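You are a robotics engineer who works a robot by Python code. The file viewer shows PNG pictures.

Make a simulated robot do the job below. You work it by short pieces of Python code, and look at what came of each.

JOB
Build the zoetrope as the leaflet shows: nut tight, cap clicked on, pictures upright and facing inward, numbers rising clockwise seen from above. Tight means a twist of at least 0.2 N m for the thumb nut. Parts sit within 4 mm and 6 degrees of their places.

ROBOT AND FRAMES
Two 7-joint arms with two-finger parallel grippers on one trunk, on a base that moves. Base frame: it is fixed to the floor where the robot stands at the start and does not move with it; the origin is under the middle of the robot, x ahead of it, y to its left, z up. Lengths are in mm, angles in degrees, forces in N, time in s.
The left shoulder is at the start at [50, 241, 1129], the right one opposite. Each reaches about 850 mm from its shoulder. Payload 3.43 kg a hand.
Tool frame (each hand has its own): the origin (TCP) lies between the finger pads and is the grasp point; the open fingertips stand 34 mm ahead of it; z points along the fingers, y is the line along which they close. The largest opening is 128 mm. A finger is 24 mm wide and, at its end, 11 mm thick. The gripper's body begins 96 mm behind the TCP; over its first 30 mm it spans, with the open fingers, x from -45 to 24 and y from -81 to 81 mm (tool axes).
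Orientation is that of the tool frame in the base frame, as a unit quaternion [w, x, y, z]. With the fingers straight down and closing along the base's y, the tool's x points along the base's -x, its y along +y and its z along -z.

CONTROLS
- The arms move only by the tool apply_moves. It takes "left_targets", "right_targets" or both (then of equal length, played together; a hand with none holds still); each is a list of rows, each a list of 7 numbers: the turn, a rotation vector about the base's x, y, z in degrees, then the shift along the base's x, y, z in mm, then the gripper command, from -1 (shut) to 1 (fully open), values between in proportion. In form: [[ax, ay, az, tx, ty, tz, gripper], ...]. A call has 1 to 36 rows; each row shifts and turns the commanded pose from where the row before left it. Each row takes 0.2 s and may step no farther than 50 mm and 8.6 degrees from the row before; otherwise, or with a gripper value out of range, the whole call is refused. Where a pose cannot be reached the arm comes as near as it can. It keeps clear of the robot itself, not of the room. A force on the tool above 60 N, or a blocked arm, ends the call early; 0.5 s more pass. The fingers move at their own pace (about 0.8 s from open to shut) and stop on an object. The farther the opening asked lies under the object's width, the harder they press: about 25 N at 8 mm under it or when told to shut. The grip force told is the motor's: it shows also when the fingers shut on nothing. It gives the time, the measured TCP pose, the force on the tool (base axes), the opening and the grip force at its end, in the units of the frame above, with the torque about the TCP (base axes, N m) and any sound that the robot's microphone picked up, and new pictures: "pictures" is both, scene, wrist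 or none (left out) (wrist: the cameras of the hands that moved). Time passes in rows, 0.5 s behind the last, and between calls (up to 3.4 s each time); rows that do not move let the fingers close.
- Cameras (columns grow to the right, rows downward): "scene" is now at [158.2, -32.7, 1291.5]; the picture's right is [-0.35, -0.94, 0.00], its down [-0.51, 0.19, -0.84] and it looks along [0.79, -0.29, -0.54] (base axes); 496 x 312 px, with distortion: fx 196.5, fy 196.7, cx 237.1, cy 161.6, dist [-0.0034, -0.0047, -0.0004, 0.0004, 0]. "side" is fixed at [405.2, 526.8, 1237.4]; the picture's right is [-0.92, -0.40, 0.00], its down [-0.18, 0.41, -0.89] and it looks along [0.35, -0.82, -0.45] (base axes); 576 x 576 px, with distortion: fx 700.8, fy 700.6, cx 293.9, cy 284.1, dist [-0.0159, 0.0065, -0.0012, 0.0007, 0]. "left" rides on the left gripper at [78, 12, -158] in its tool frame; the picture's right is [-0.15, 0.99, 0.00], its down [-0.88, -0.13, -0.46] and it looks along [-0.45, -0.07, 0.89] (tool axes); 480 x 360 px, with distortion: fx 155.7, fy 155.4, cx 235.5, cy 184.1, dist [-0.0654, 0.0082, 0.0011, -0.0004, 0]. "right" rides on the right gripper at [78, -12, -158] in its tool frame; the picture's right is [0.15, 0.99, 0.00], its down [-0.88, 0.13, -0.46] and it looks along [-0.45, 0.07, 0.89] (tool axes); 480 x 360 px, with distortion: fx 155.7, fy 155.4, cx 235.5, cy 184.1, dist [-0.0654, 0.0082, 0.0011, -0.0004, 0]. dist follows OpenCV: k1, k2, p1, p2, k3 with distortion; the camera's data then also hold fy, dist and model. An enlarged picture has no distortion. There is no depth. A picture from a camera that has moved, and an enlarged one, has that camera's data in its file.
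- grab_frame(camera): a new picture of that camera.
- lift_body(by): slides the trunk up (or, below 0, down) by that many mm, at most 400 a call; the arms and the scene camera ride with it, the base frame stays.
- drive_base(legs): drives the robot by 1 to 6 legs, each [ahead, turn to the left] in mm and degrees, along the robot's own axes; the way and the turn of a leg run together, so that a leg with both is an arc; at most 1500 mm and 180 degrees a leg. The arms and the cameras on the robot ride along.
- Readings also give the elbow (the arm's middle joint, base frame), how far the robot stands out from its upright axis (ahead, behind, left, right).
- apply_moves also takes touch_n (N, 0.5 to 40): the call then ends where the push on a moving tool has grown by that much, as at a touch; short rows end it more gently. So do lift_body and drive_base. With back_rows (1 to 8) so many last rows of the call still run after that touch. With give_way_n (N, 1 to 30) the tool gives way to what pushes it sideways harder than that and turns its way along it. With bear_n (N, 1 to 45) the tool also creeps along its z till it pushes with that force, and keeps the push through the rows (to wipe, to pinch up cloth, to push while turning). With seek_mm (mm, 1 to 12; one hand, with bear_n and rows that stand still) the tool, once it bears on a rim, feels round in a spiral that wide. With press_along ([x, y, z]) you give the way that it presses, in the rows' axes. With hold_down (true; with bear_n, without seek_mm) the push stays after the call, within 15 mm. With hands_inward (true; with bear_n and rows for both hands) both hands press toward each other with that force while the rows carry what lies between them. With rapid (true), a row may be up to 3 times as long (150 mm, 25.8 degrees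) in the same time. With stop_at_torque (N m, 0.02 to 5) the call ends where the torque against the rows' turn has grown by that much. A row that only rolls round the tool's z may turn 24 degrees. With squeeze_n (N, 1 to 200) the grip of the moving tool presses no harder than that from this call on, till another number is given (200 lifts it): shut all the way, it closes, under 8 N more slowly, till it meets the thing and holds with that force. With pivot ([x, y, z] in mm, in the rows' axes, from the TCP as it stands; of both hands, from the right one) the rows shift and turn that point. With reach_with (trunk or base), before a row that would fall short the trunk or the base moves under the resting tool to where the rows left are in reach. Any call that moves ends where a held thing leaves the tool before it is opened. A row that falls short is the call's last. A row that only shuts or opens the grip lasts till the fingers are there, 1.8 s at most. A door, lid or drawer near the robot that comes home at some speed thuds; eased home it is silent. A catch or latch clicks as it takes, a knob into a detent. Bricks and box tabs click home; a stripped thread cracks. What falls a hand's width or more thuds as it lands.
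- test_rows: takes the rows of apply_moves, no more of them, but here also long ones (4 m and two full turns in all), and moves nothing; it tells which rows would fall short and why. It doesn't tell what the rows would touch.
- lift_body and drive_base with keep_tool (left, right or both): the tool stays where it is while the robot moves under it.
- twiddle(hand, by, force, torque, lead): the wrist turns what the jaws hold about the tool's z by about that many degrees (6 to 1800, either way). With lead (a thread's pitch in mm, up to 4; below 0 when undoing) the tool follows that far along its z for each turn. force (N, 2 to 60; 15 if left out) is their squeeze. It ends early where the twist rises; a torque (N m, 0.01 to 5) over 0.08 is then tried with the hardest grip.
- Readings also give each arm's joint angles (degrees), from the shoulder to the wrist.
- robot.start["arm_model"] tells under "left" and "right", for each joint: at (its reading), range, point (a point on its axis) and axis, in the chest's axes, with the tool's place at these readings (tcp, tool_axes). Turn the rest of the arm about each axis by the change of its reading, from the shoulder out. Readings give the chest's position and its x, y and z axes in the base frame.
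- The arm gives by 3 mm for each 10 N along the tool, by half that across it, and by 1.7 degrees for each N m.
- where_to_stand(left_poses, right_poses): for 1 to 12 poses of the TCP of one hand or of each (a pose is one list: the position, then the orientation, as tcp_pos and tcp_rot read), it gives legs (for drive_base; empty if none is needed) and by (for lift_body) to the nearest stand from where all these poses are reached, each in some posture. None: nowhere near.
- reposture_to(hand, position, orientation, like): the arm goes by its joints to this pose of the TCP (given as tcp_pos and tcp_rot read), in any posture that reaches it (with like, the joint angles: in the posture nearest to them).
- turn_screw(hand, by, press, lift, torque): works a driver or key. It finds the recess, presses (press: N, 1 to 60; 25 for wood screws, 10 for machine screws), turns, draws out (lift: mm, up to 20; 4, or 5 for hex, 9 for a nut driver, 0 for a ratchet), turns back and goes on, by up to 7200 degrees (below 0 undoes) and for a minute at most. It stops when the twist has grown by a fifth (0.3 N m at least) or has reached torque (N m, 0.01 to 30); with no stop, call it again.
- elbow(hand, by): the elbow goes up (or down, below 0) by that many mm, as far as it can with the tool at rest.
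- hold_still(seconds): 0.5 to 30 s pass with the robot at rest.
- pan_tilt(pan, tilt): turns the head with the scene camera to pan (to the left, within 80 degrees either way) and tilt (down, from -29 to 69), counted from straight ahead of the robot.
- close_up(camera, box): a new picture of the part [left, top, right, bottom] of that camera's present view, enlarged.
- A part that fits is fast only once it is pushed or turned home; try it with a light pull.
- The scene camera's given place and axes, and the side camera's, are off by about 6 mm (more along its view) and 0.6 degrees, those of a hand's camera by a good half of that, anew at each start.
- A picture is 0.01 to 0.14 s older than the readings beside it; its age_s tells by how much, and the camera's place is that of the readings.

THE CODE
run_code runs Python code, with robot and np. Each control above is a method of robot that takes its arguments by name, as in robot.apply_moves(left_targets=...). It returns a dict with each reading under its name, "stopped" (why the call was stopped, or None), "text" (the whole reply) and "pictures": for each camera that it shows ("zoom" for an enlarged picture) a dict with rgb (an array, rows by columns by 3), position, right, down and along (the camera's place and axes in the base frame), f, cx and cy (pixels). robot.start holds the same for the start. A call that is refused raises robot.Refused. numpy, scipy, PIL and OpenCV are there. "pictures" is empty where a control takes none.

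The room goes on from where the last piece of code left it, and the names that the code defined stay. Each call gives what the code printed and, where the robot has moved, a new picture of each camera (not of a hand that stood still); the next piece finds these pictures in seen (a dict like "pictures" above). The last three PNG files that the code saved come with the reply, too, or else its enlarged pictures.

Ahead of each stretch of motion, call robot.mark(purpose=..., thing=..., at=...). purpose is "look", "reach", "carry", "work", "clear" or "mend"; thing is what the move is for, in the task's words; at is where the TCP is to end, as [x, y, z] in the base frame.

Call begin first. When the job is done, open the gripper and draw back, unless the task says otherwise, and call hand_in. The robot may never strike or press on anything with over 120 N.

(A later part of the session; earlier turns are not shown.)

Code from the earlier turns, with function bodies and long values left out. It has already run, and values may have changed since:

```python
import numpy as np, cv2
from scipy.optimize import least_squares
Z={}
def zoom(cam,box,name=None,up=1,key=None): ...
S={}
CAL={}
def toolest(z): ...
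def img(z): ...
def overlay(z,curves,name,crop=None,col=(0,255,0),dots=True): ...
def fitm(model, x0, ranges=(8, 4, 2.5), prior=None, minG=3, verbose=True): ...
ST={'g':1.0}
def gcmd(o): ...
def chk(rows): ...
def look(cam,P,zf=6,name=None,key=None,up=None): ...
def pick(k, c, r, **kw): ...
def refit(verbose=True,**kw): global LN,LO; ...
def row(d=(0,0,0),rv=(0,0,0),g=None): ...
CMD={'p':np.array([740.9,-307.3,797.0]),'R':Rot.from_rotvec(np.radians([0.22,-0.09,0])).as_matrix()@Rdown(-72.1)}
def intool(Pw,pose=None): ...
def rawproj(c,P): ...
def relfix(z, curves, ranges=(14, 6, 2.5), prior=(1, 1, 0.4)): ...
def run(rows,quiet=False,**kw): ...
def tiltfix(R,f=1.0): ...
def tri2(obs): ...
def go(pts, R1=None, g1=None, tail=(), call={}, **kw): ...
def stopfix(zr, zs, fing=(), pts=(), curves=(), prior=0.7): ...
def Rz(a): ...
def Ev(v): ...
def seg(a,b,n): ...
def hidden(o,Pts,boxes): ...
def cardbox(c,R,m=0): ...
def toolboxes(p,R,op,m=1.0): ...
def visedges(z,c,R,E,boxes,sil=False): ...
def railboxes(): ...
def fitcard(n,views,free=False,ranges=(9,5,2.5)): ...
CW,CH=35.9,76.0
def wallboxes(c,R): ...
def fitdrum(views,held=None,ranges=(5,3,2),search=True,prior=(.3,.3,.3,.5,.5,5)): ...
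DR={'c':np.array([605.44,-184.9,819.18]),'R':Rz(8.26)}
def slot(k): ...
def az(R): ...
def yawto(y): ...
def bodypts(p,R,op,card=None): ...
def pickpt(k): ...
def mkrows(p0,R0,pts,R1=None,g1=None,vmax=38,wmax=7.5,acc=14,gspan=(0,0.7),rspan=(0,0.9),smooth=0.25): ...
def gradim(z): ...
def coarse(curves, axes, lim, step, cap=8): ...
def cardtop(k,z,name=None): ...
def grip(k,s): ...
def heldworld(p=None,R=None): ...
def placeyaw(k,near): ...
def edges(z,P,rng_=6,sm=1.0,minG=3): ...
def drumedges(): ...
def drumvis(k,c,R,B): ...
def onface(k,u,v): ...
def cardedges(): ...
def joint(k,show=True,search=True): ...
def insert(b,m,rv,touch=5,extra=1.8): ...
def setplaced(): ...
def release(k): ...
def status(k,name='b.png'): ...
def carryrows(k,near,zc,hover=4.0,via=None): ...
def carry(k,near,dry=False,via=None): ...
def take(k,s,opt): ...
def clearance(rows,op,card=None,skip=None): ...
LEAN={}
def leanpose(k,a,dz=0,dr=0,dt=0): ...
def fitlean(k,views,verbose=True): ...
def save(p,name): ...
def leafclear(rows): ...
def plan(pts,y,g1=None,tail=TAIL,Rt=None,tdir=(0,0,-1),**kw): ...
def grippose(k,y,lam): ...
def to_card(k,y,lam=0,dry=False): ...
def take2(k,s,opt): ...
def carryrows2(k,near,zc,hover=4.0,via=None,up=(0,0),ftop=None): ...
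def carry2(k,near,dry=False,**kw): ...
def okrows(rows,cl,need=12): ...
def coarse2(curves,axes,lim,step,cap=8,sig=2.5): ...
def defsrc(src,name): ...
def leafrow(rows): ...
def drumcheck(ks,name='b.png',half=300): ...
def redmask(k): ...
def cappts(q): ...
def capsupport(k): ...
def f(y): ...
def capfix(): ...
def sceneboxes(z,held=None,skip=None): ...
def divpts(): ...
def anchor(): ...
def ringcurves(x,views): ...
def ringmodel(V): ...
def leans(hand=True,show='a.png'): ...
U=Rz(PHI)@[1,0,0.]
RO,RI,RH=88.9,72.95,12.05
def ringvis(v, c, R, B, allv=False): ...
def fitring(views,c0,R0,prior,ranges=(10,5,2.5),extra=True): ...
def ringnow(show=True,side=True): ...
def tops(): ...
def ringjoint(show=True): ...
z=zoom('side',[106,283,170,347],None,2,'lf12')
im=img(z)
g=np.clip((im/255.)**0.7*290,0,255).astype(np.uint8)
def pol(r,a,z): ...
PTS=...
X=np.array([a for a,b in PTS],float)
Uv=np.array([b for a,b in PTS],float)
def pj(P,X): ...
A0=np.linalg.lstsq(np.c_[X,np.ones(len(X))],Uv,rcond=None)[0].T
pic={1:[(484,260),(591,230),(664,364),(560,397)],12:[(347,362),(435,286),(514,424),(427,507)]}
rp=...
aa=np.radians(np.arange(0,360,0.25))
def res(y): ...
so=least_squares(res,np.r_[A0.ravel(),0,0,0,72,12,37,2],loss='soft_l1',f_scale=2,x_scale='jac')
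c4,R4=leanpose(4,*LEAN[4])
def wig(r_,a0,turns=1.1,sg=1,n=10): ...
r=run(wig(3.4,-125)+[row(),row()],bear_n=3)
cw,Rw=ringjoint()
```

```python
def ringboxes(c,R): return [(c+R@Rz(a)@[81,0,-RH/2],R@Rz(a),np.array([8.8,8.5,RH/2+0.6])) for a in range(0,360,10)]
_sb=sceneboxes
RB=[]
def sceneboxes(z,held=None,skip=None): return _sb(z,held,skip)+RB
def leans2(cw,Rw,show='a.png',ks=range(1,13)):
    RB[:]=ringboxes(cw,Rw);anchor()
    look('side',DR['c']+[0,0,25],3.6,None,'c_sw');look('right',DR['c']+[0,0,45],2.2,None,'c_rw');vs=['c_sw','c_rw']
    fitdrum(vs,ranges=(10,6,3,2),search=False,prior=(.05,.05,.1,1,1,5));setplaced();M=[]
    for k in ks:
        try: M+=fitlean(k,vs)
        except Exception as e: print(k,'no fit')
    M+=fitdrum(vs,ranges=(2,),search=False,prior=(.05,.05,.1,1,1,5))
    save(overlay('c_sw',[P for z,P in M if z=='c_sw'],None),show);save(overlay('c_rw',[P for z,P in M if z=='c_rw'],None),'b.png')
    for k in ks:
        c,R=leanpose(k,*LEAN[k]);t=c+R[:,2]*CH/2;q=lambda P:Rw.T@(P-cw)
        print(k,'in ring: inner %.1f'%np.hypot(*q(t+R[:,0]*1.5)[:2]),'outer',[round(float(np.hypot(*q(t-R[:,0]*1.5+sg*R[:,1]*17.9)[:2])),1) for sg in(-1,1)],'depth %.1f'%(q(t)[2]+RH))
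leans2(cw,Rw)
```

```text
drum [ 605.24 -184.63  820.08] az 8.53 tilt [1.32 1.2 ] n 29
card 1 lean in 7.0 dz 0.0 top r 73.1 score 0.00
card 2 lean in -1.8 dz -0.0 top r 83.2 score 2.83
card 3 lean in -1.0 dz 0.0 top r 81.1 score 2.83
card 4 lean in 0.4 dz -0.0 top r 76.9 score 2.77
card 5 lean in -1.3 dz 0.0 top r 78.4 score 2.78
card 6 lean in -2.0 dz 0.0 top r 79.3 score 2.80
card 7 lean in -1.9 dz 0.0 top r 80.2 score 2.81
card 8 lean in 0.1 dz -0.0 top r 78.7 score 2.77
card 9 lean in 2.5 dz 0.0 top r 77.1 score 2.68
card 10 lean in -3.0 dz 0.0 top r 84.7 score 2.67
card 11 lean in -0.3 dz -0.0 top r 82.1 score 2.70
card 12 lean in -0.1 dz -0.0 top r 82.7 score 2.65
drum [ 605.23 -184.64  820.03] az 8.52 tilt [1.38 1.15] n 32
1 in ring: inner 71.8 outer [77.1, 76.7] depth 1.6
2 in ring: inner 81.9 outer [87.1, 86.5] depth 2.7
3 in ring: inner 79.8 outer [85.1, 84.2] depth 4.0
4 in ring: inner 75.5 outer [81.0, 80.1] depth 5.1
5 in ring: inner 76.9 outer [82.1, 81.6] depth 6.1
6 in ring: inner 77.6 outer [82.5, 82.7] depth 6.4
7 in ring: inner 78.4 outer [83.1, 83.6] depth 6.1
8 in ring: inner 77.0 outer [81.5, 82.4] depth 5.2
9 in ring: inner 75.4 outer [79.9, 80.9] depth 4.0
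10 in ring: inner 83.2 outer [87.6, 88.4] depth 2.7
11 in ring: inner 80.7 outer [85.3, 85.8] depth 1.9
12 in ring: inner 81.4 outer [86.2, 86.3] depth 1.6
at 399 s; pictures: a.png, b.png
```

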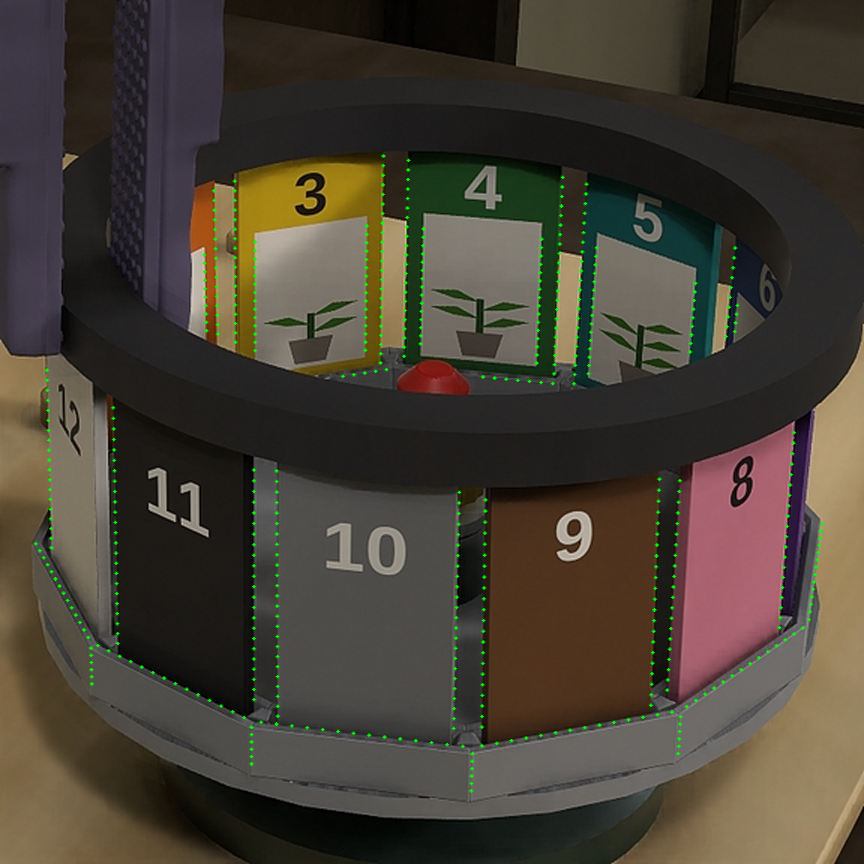

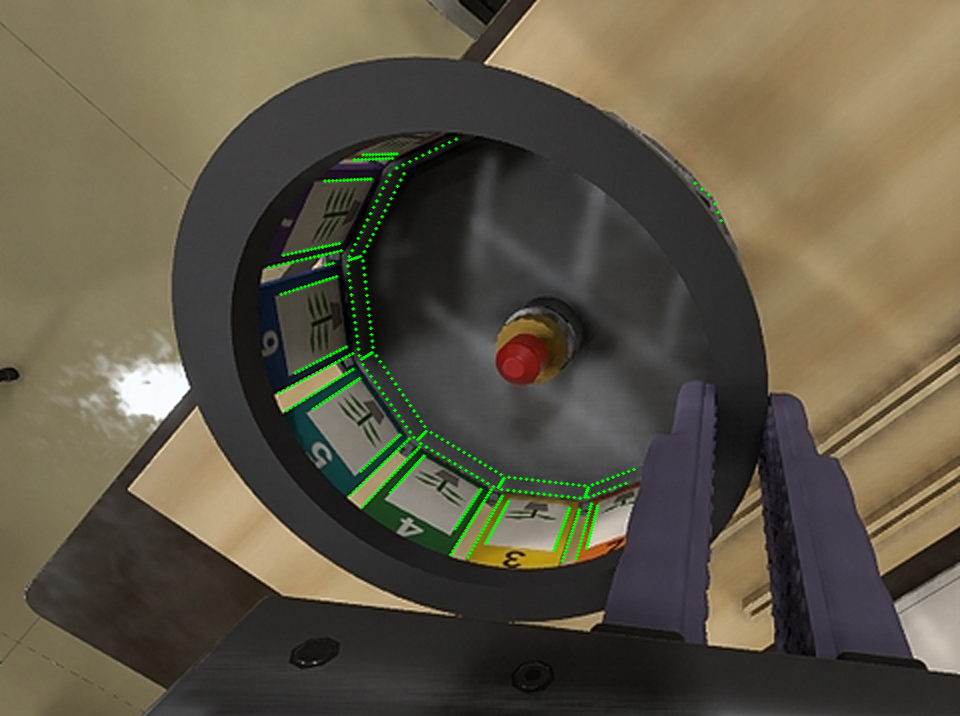

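```python
rows=[row(U*s) for s in(1.6,1.8,1.6,0.8,0,0,-1.0,-1.6,-1.6,-1.3)]+[row() for i in range(4)]
r=run(rows,bear_n=1.6);print(r.get('right_mean force'))
RB[:]=[];cw,Rw=ringjoint(False);leans2(cw,Rw)
```

```text
t 401.5 stop None pos [669.5, -133.8, 910.3] yaw/tilt (-51.7, [-0.1, 0.05]) F [0.0, 0.3, 2.5] T [-0.02, 0.03, 0.0] open 16.0 grip 25.1 q [91.0, 34.2, -87.4, 100.7, -88.5, 93.1, -62.1]
   > right joints allow a turn about the tool's z of: [230.0, -110.0]
   est [ 669.43 -134.17  910.91] (-51.67, [-0.07, 0.0]) minus cmd [ 1.28 -0.53 -4.2 ] [-0.25  0.18 -0.13]
[-0.15, 0.05, 0.27]
fit [ 0.05  0.02 -0.    0.01  0.06] n [5, 4, 7, 5, 47, 22, 15, 66] med 0.26
ring top [ 606.13 -184.04  888.3 ] tilt [0.3  0.13] in tool [  0.11 -80.56  22.69] [-0.04  0.26]
cap [-0.52  0.33  0.  ] 1.01 tool d [-0.6  -0.05 -1.   -0.14 -0.18] med 0.12
RING top [ 605.6  -184.14  887.22] off [ 0.2   0.46 -7.83] tilt [0.11 0.27]
drum [ 605.32 -184.59  819.54] az 8.32 tilt [0.16 0.35] n 35
card 1 lean in 7.0 dz 0.0 top r 71.7 score 0.00
card 2 lean in -0.7 dz 0.0 top r 80.9 score 2.83
card 3 lean in 0.3 dz -0.0 top r 77.5 score 2.82
card 4 lean in 0.2 dz -0.0 top r 77.4 score 2.79
card 5 lean in 0.4 dz -0.0 top r 78.2 score 2.81
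card 6 lean in 0.6 dz -0.0 top r 78.7 score 2.80
card 7 lean in 0.5 dz 0.0 top r 79.3 score 2.83
card 8 lean in -0.0 dz -0.0 top r 80.2 score 2.63
card 9 lean in -0.2 dz -0.0 top r 80.5 score 2.43
card 10 lean in 0.6 dz -0.0 top r 79.6 score 2.02
card 11 lean in 0.3 dz -0.0 top r 78.8 score 2.31
card 12 lean in 0.1 dz -0.0 top r 80.0 score 2.61
drum [ 605.31 -184.59  819.52] az 8.32 tilt [0.18 0.34] n 34
1 in ring: inner 69.9 outer [75.0, 75.0] depth 7.7
2 in ring: inner 79.4 outer [84.1, 84.5] depth 8.3
3 in ring: inner 76.1 outer [81.2, 81.0] depth 8.4
4 in ring: inner 76.3 outer [81.2, 81.3] depth 8.4
5 in ring: inner 77.2 outer [82.2, 82.2] depth 8.5
6 in ring: inner 77.7 outer [82.6, 82.7] depth 8.5
7 in ring: inner 78.1 outer [83.1, 83.0] depth 8.4
8 in ring: inner 78.8 outer [84.0, 83.6] depth 8.4
9 in ring: inner 78.8 outer [84.0, 83.5] depth 8.3
10 in ring: inner 77.7 outer [82.8, 82.4] depth 8.2
11 in ring: inner 76.8 outer [81.8, 81.8] depth 8.2
12 in ring: inner 78.1 outer [83.0, 83.0] depth 8.2
at 402 s; pictures: scene, right, side, a.png, b.png
```

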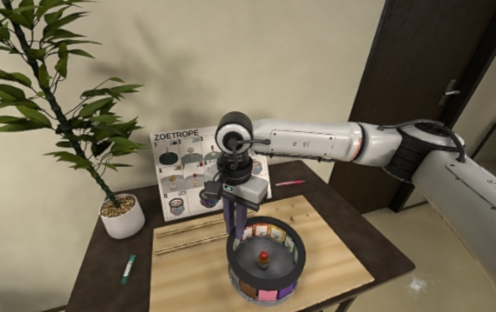

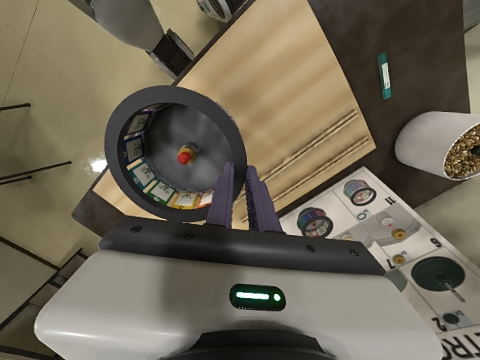

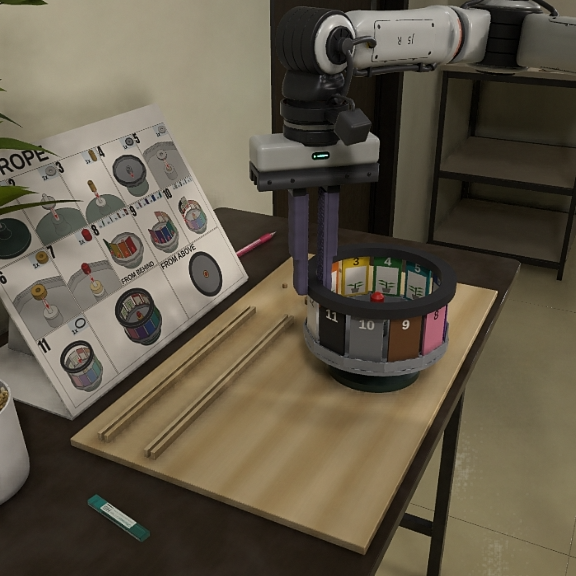

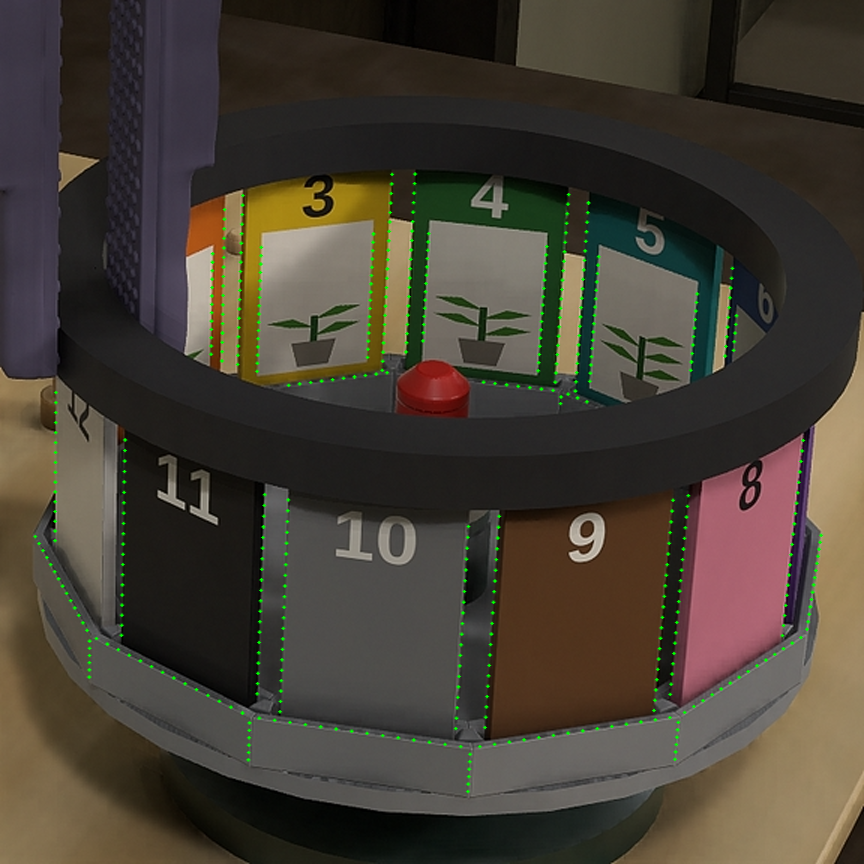

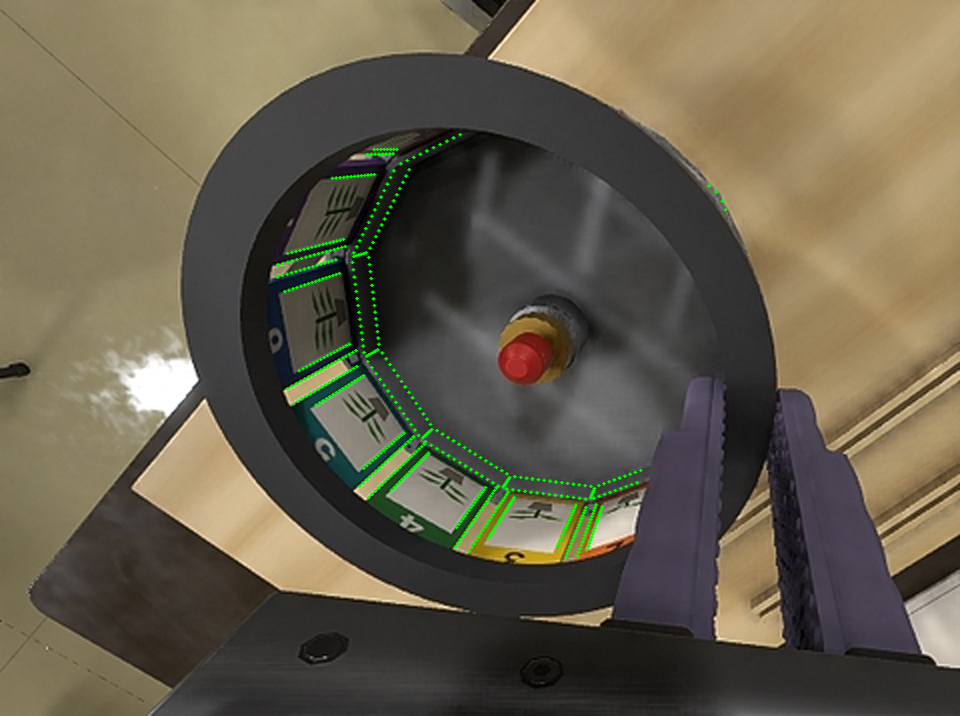

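```python
end=np.array([620.,-330,1000]);robot.mark(purpose='clear',thing='black ring',at=list(map(float,end)))
p=CMD['p'].copy();ST['g']=gcmd(32)
rows=[row()]+mkrows(p,CMD['R'],[p+[0,0,70],end],None,1.0,gspan=(0.25,0.6),acc=10)
print([round(w[6],2) for w in rows],np.cumsum([w[5] for w in rows]).round())
if chk(rows): r=run(rows)
look('side',DR['c']+[0,0,20],3.2,'a.png','f_s');look('scene',DR['c']+[0,0,25],3.2,'b.png','f_c');look('right',DR['c']+[0,0,30],2.6,'c.png','f_r')
```

```text
[-0.5, -0.5, -0.5, -0.5, -0.5, 1.0, 1.0, 1.0, 1.0, 1.0, 1.0, 1.0] [ 0.  5. 20. 44. 70. 75. 78. 82. 85. 87. 89. 89.]
test 12 every row is in reach
t 404.7 stop None pos [618.7, -329.4, 999.2] yaw/tilt (-51.44, [0.31, 0.11]) F [-0.7, 0.5, 0.1] T [0.02, 0.0, -0.01] open 127.4 grip 0.1 q [98.3, 66.9, -79.4, 110.4, -80.4, 105.6, -83.5]
   > right joints allow a turn about the tool's z of: [250.0, -90.0]
   est [ 618.94 -329.63  998.56] (-51.47, [0.24, 0.22]) minus cmd [-1.06  0.37 -1.44] [ 0.22 -0.31  0.2 ]
at 405 s; pictures: scene, right, side, a.png, b.png, c.png
```

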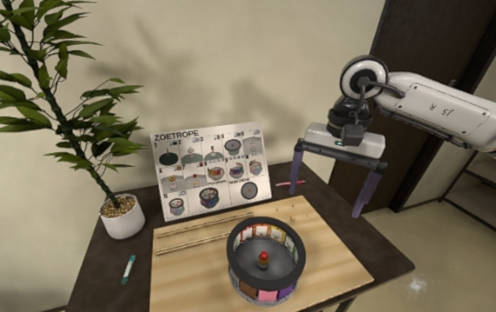

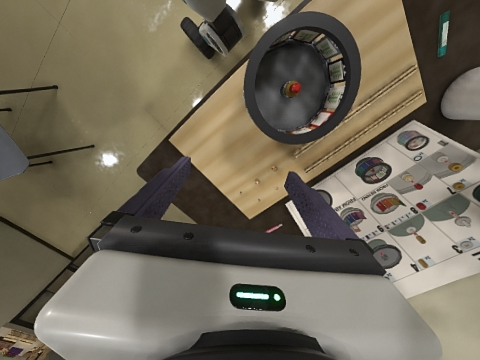

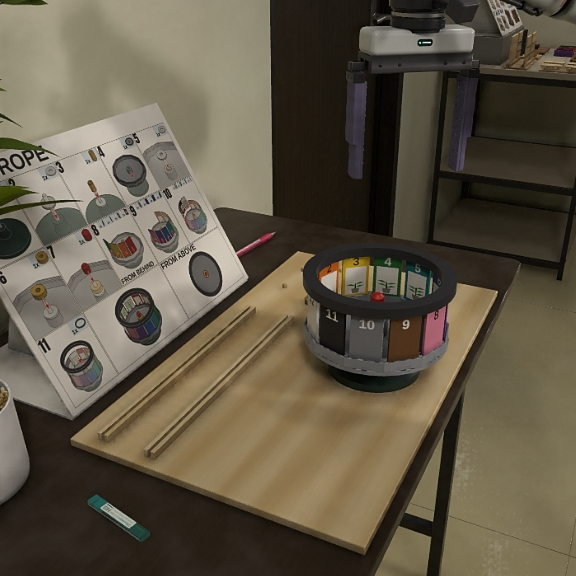

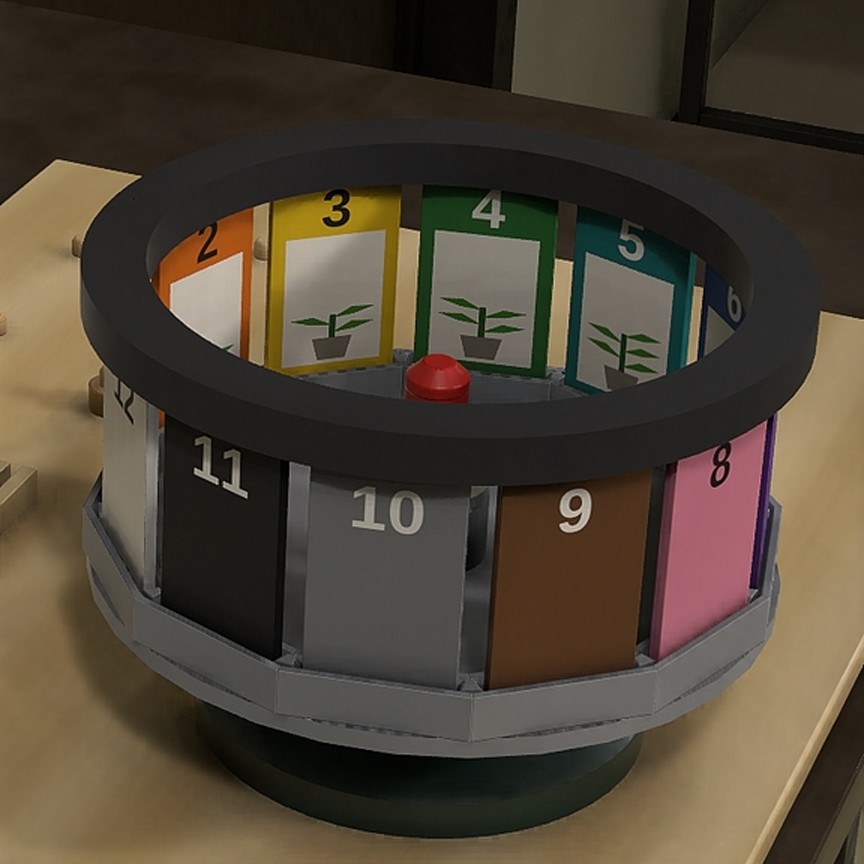

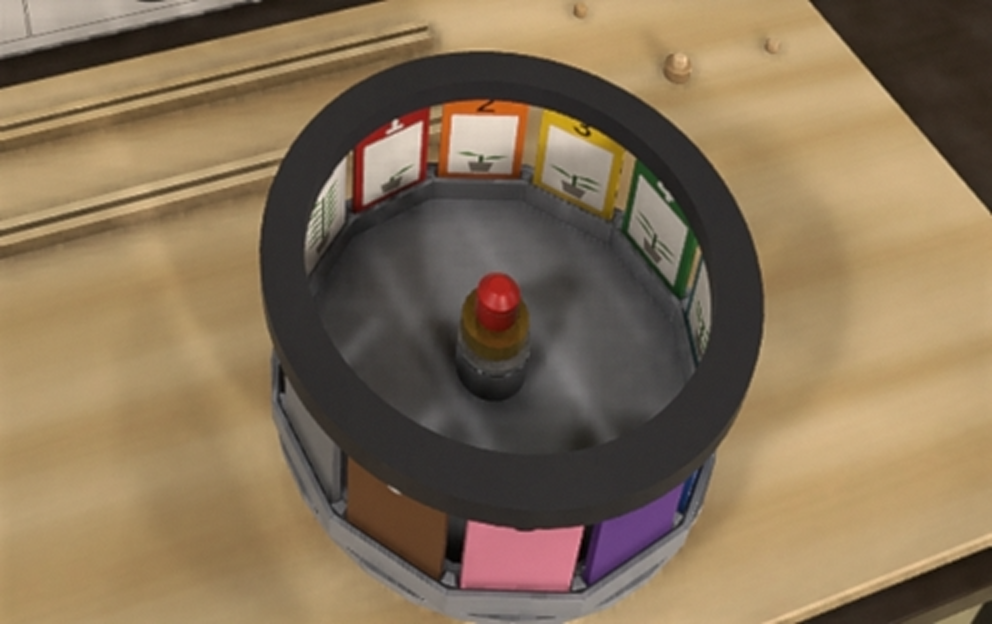

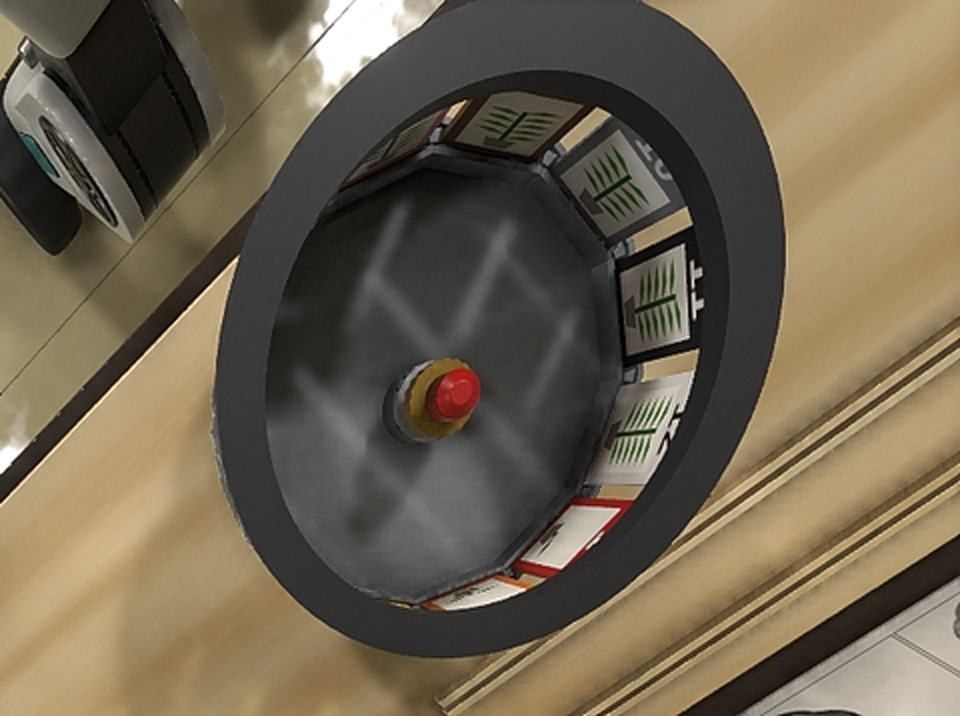

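```python
RB[:]=[];CAL['T'].pop(S['time'],None);look('right',DR['c']+[0,0,30],2.2,None,'f_r');p,R=toolest(Z['f_r']);d0,ax,ce=capfix();print('cap',d0.round(2),round(ce,2));CAL['T'][S['time']]=(p+d0,R);ST['p'],ST['R']=p+d0,R
cw,Rw,M=fitring(['f_s','f_r'],np.array([605.4,-184.6,887.]),np.eye(3),[5,5,5,3,3],ranges=(12,6,3),extra=False)
print('ring top',cw.round(2),'off axis %.1f'%np.hypot(cw[0]-605.5,cw[1]+184.6),'above rim %.1f'%(cw[2]-819),'tilt',np.degrees(Rw[:2,2]).round(2))
leans2(cw,Rw)
save(np.hstack([cv2.resize(overlay('f_s',[P for z,P in M if z=='f_s'],None),(720,720)),cv2.resize(overlay('f_r',[P for z,P in M if z=='f_r'],None),(960,720))]),'c.png')
```

```text
cap [-0.35 -0.64  0.  ] 1.09
fit [-0.15 -0.56 -0.08 -0.1   0.03] n [7, 56, 54, 54, 5, 52, 68, 25, 26, 14, 63, 20] med 0.56
ring top [ 605.25 -185.16  886.92] off axis 0.6 above rim 67.9 tilt [0.03 0.1 ]
drum [ 605.49 -184.88  819.36] az 8.47 tilt [-0.11  0.11] n 33
card 1 lean in 0.4 dz -0.0 top r 79.2 score 2.83
card 2 lean in -0.1 dz 0.0 top r 79.7 score 2.83
card 3 lean in -0.1 dz -0.0 top r 79.9 score 2.82
card 4 lean in 0.2 dz -0.0 top r 79.6 score 2.77
card 5 lean in 0.5 dz -0.0 top r 79.2 score 2.82
card 6 lean in 0.3 dz -0.0 top r 79.7 score 2.83
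card 7 lean in 5.8 dz 0.2 top r 72.9 score 1.77
card 8 lean in 0.2 dz -0.0 top r 80.7 score 2.54
card 9 lean in 0.2 dz -0.0 top r 81.6 score 2.60
card 10 lean in -0.6 dz -0.0 top r 82.3 score 2.05
card 11 lean in 0.1 dz -0.0 top r 79.8 score 2.45
card 12 lean in 0.1 dz -0.0 top r 79.6 score 2.38
drum [ 605.51 -184.87  819.37] az 8.49 tilt [-0.12  0.11] n 34
1 in ring: inner 78.0 outer [83.1, 82.9] depth 8.7
2 in ring: inner 78.4 outer [83.3, 83.3] depth 8.7
3 in ring: inner 78.3 outer [83.3, 83.3] depth 8.6
4 in ring: inner 77.8 outer [82.8, 82.8] depth 8.5
5 in ring: inner 77.3 outer [82.3, 82.3] depth 8.4
6 in ring: inner 77.8 outer [82.7, 82.8] depth 8.3
7 in ring: inner 71.2 outer [76.2, 76.4] depth 8.1
8 in ring: inner 79.1 outer [84.0, 84.1] depth 8.3
9 in ring: inner 80.2 outer [85.1, 85.2] depth 8.3
10 in ring: inner 81.0 outer [86.0, 85.9] depth 8.4
11 in ring: inner 78.7 outer [83.9, 83.4] depth 8.5
12 in ring: inner 78.4 outer [83.5, 83.2] depth 8.6
at 405 s; pictures: a.png, b.png, c.png
```

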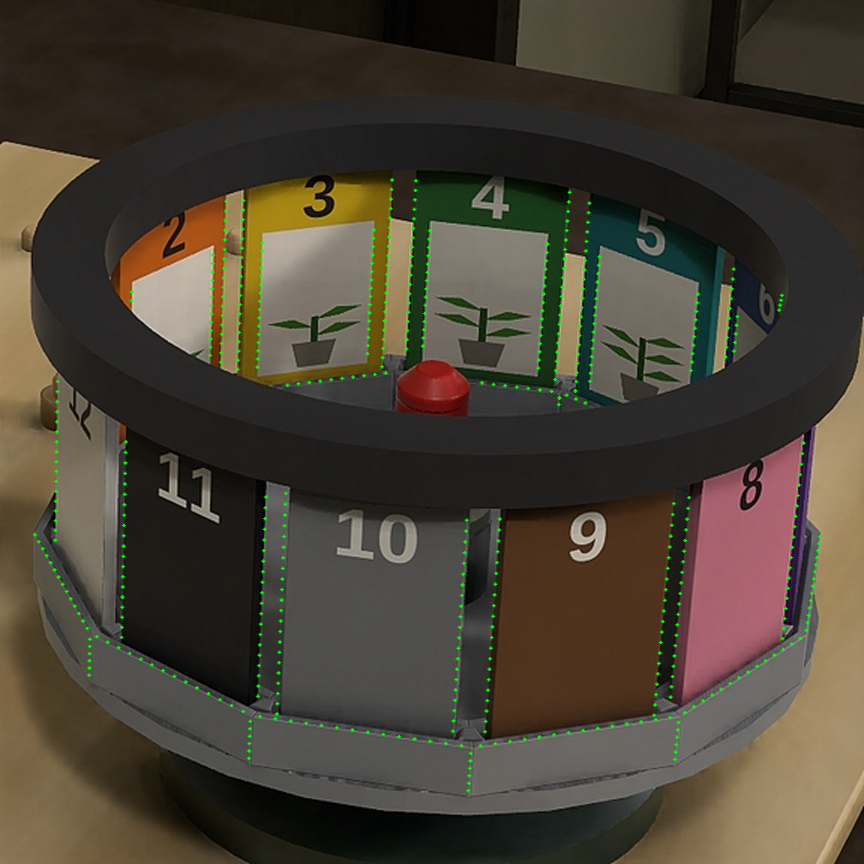

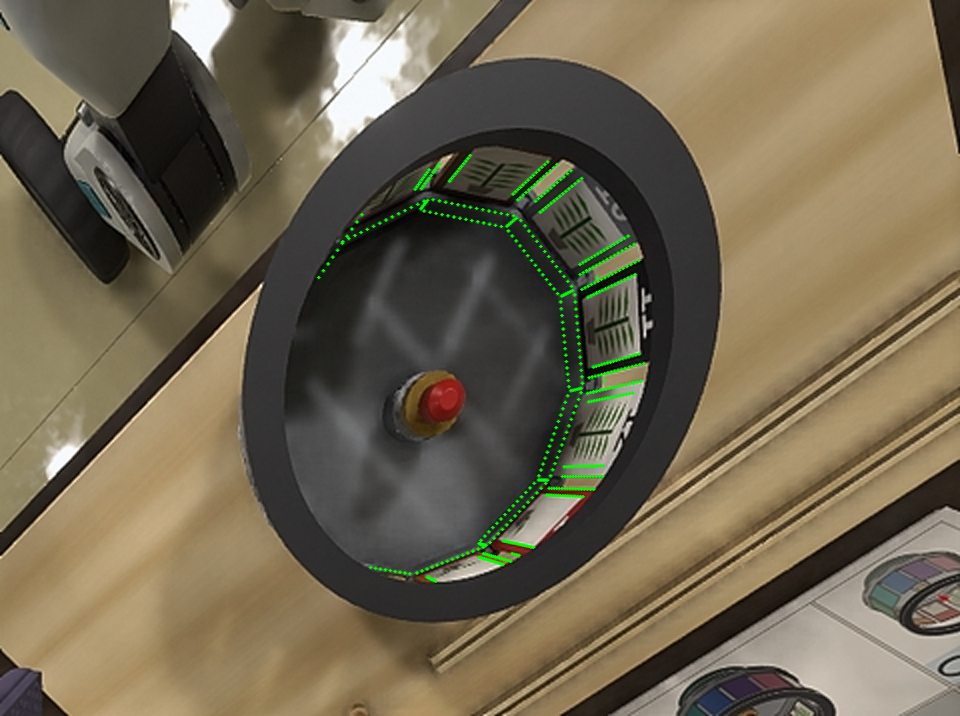

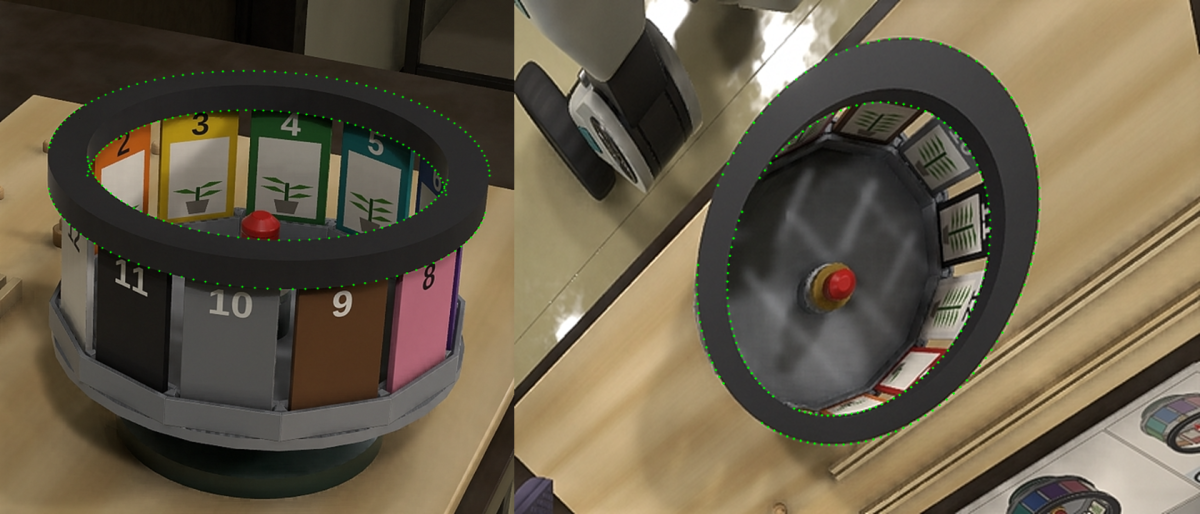

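Request:
hand_in()

```text
Handed in.
```

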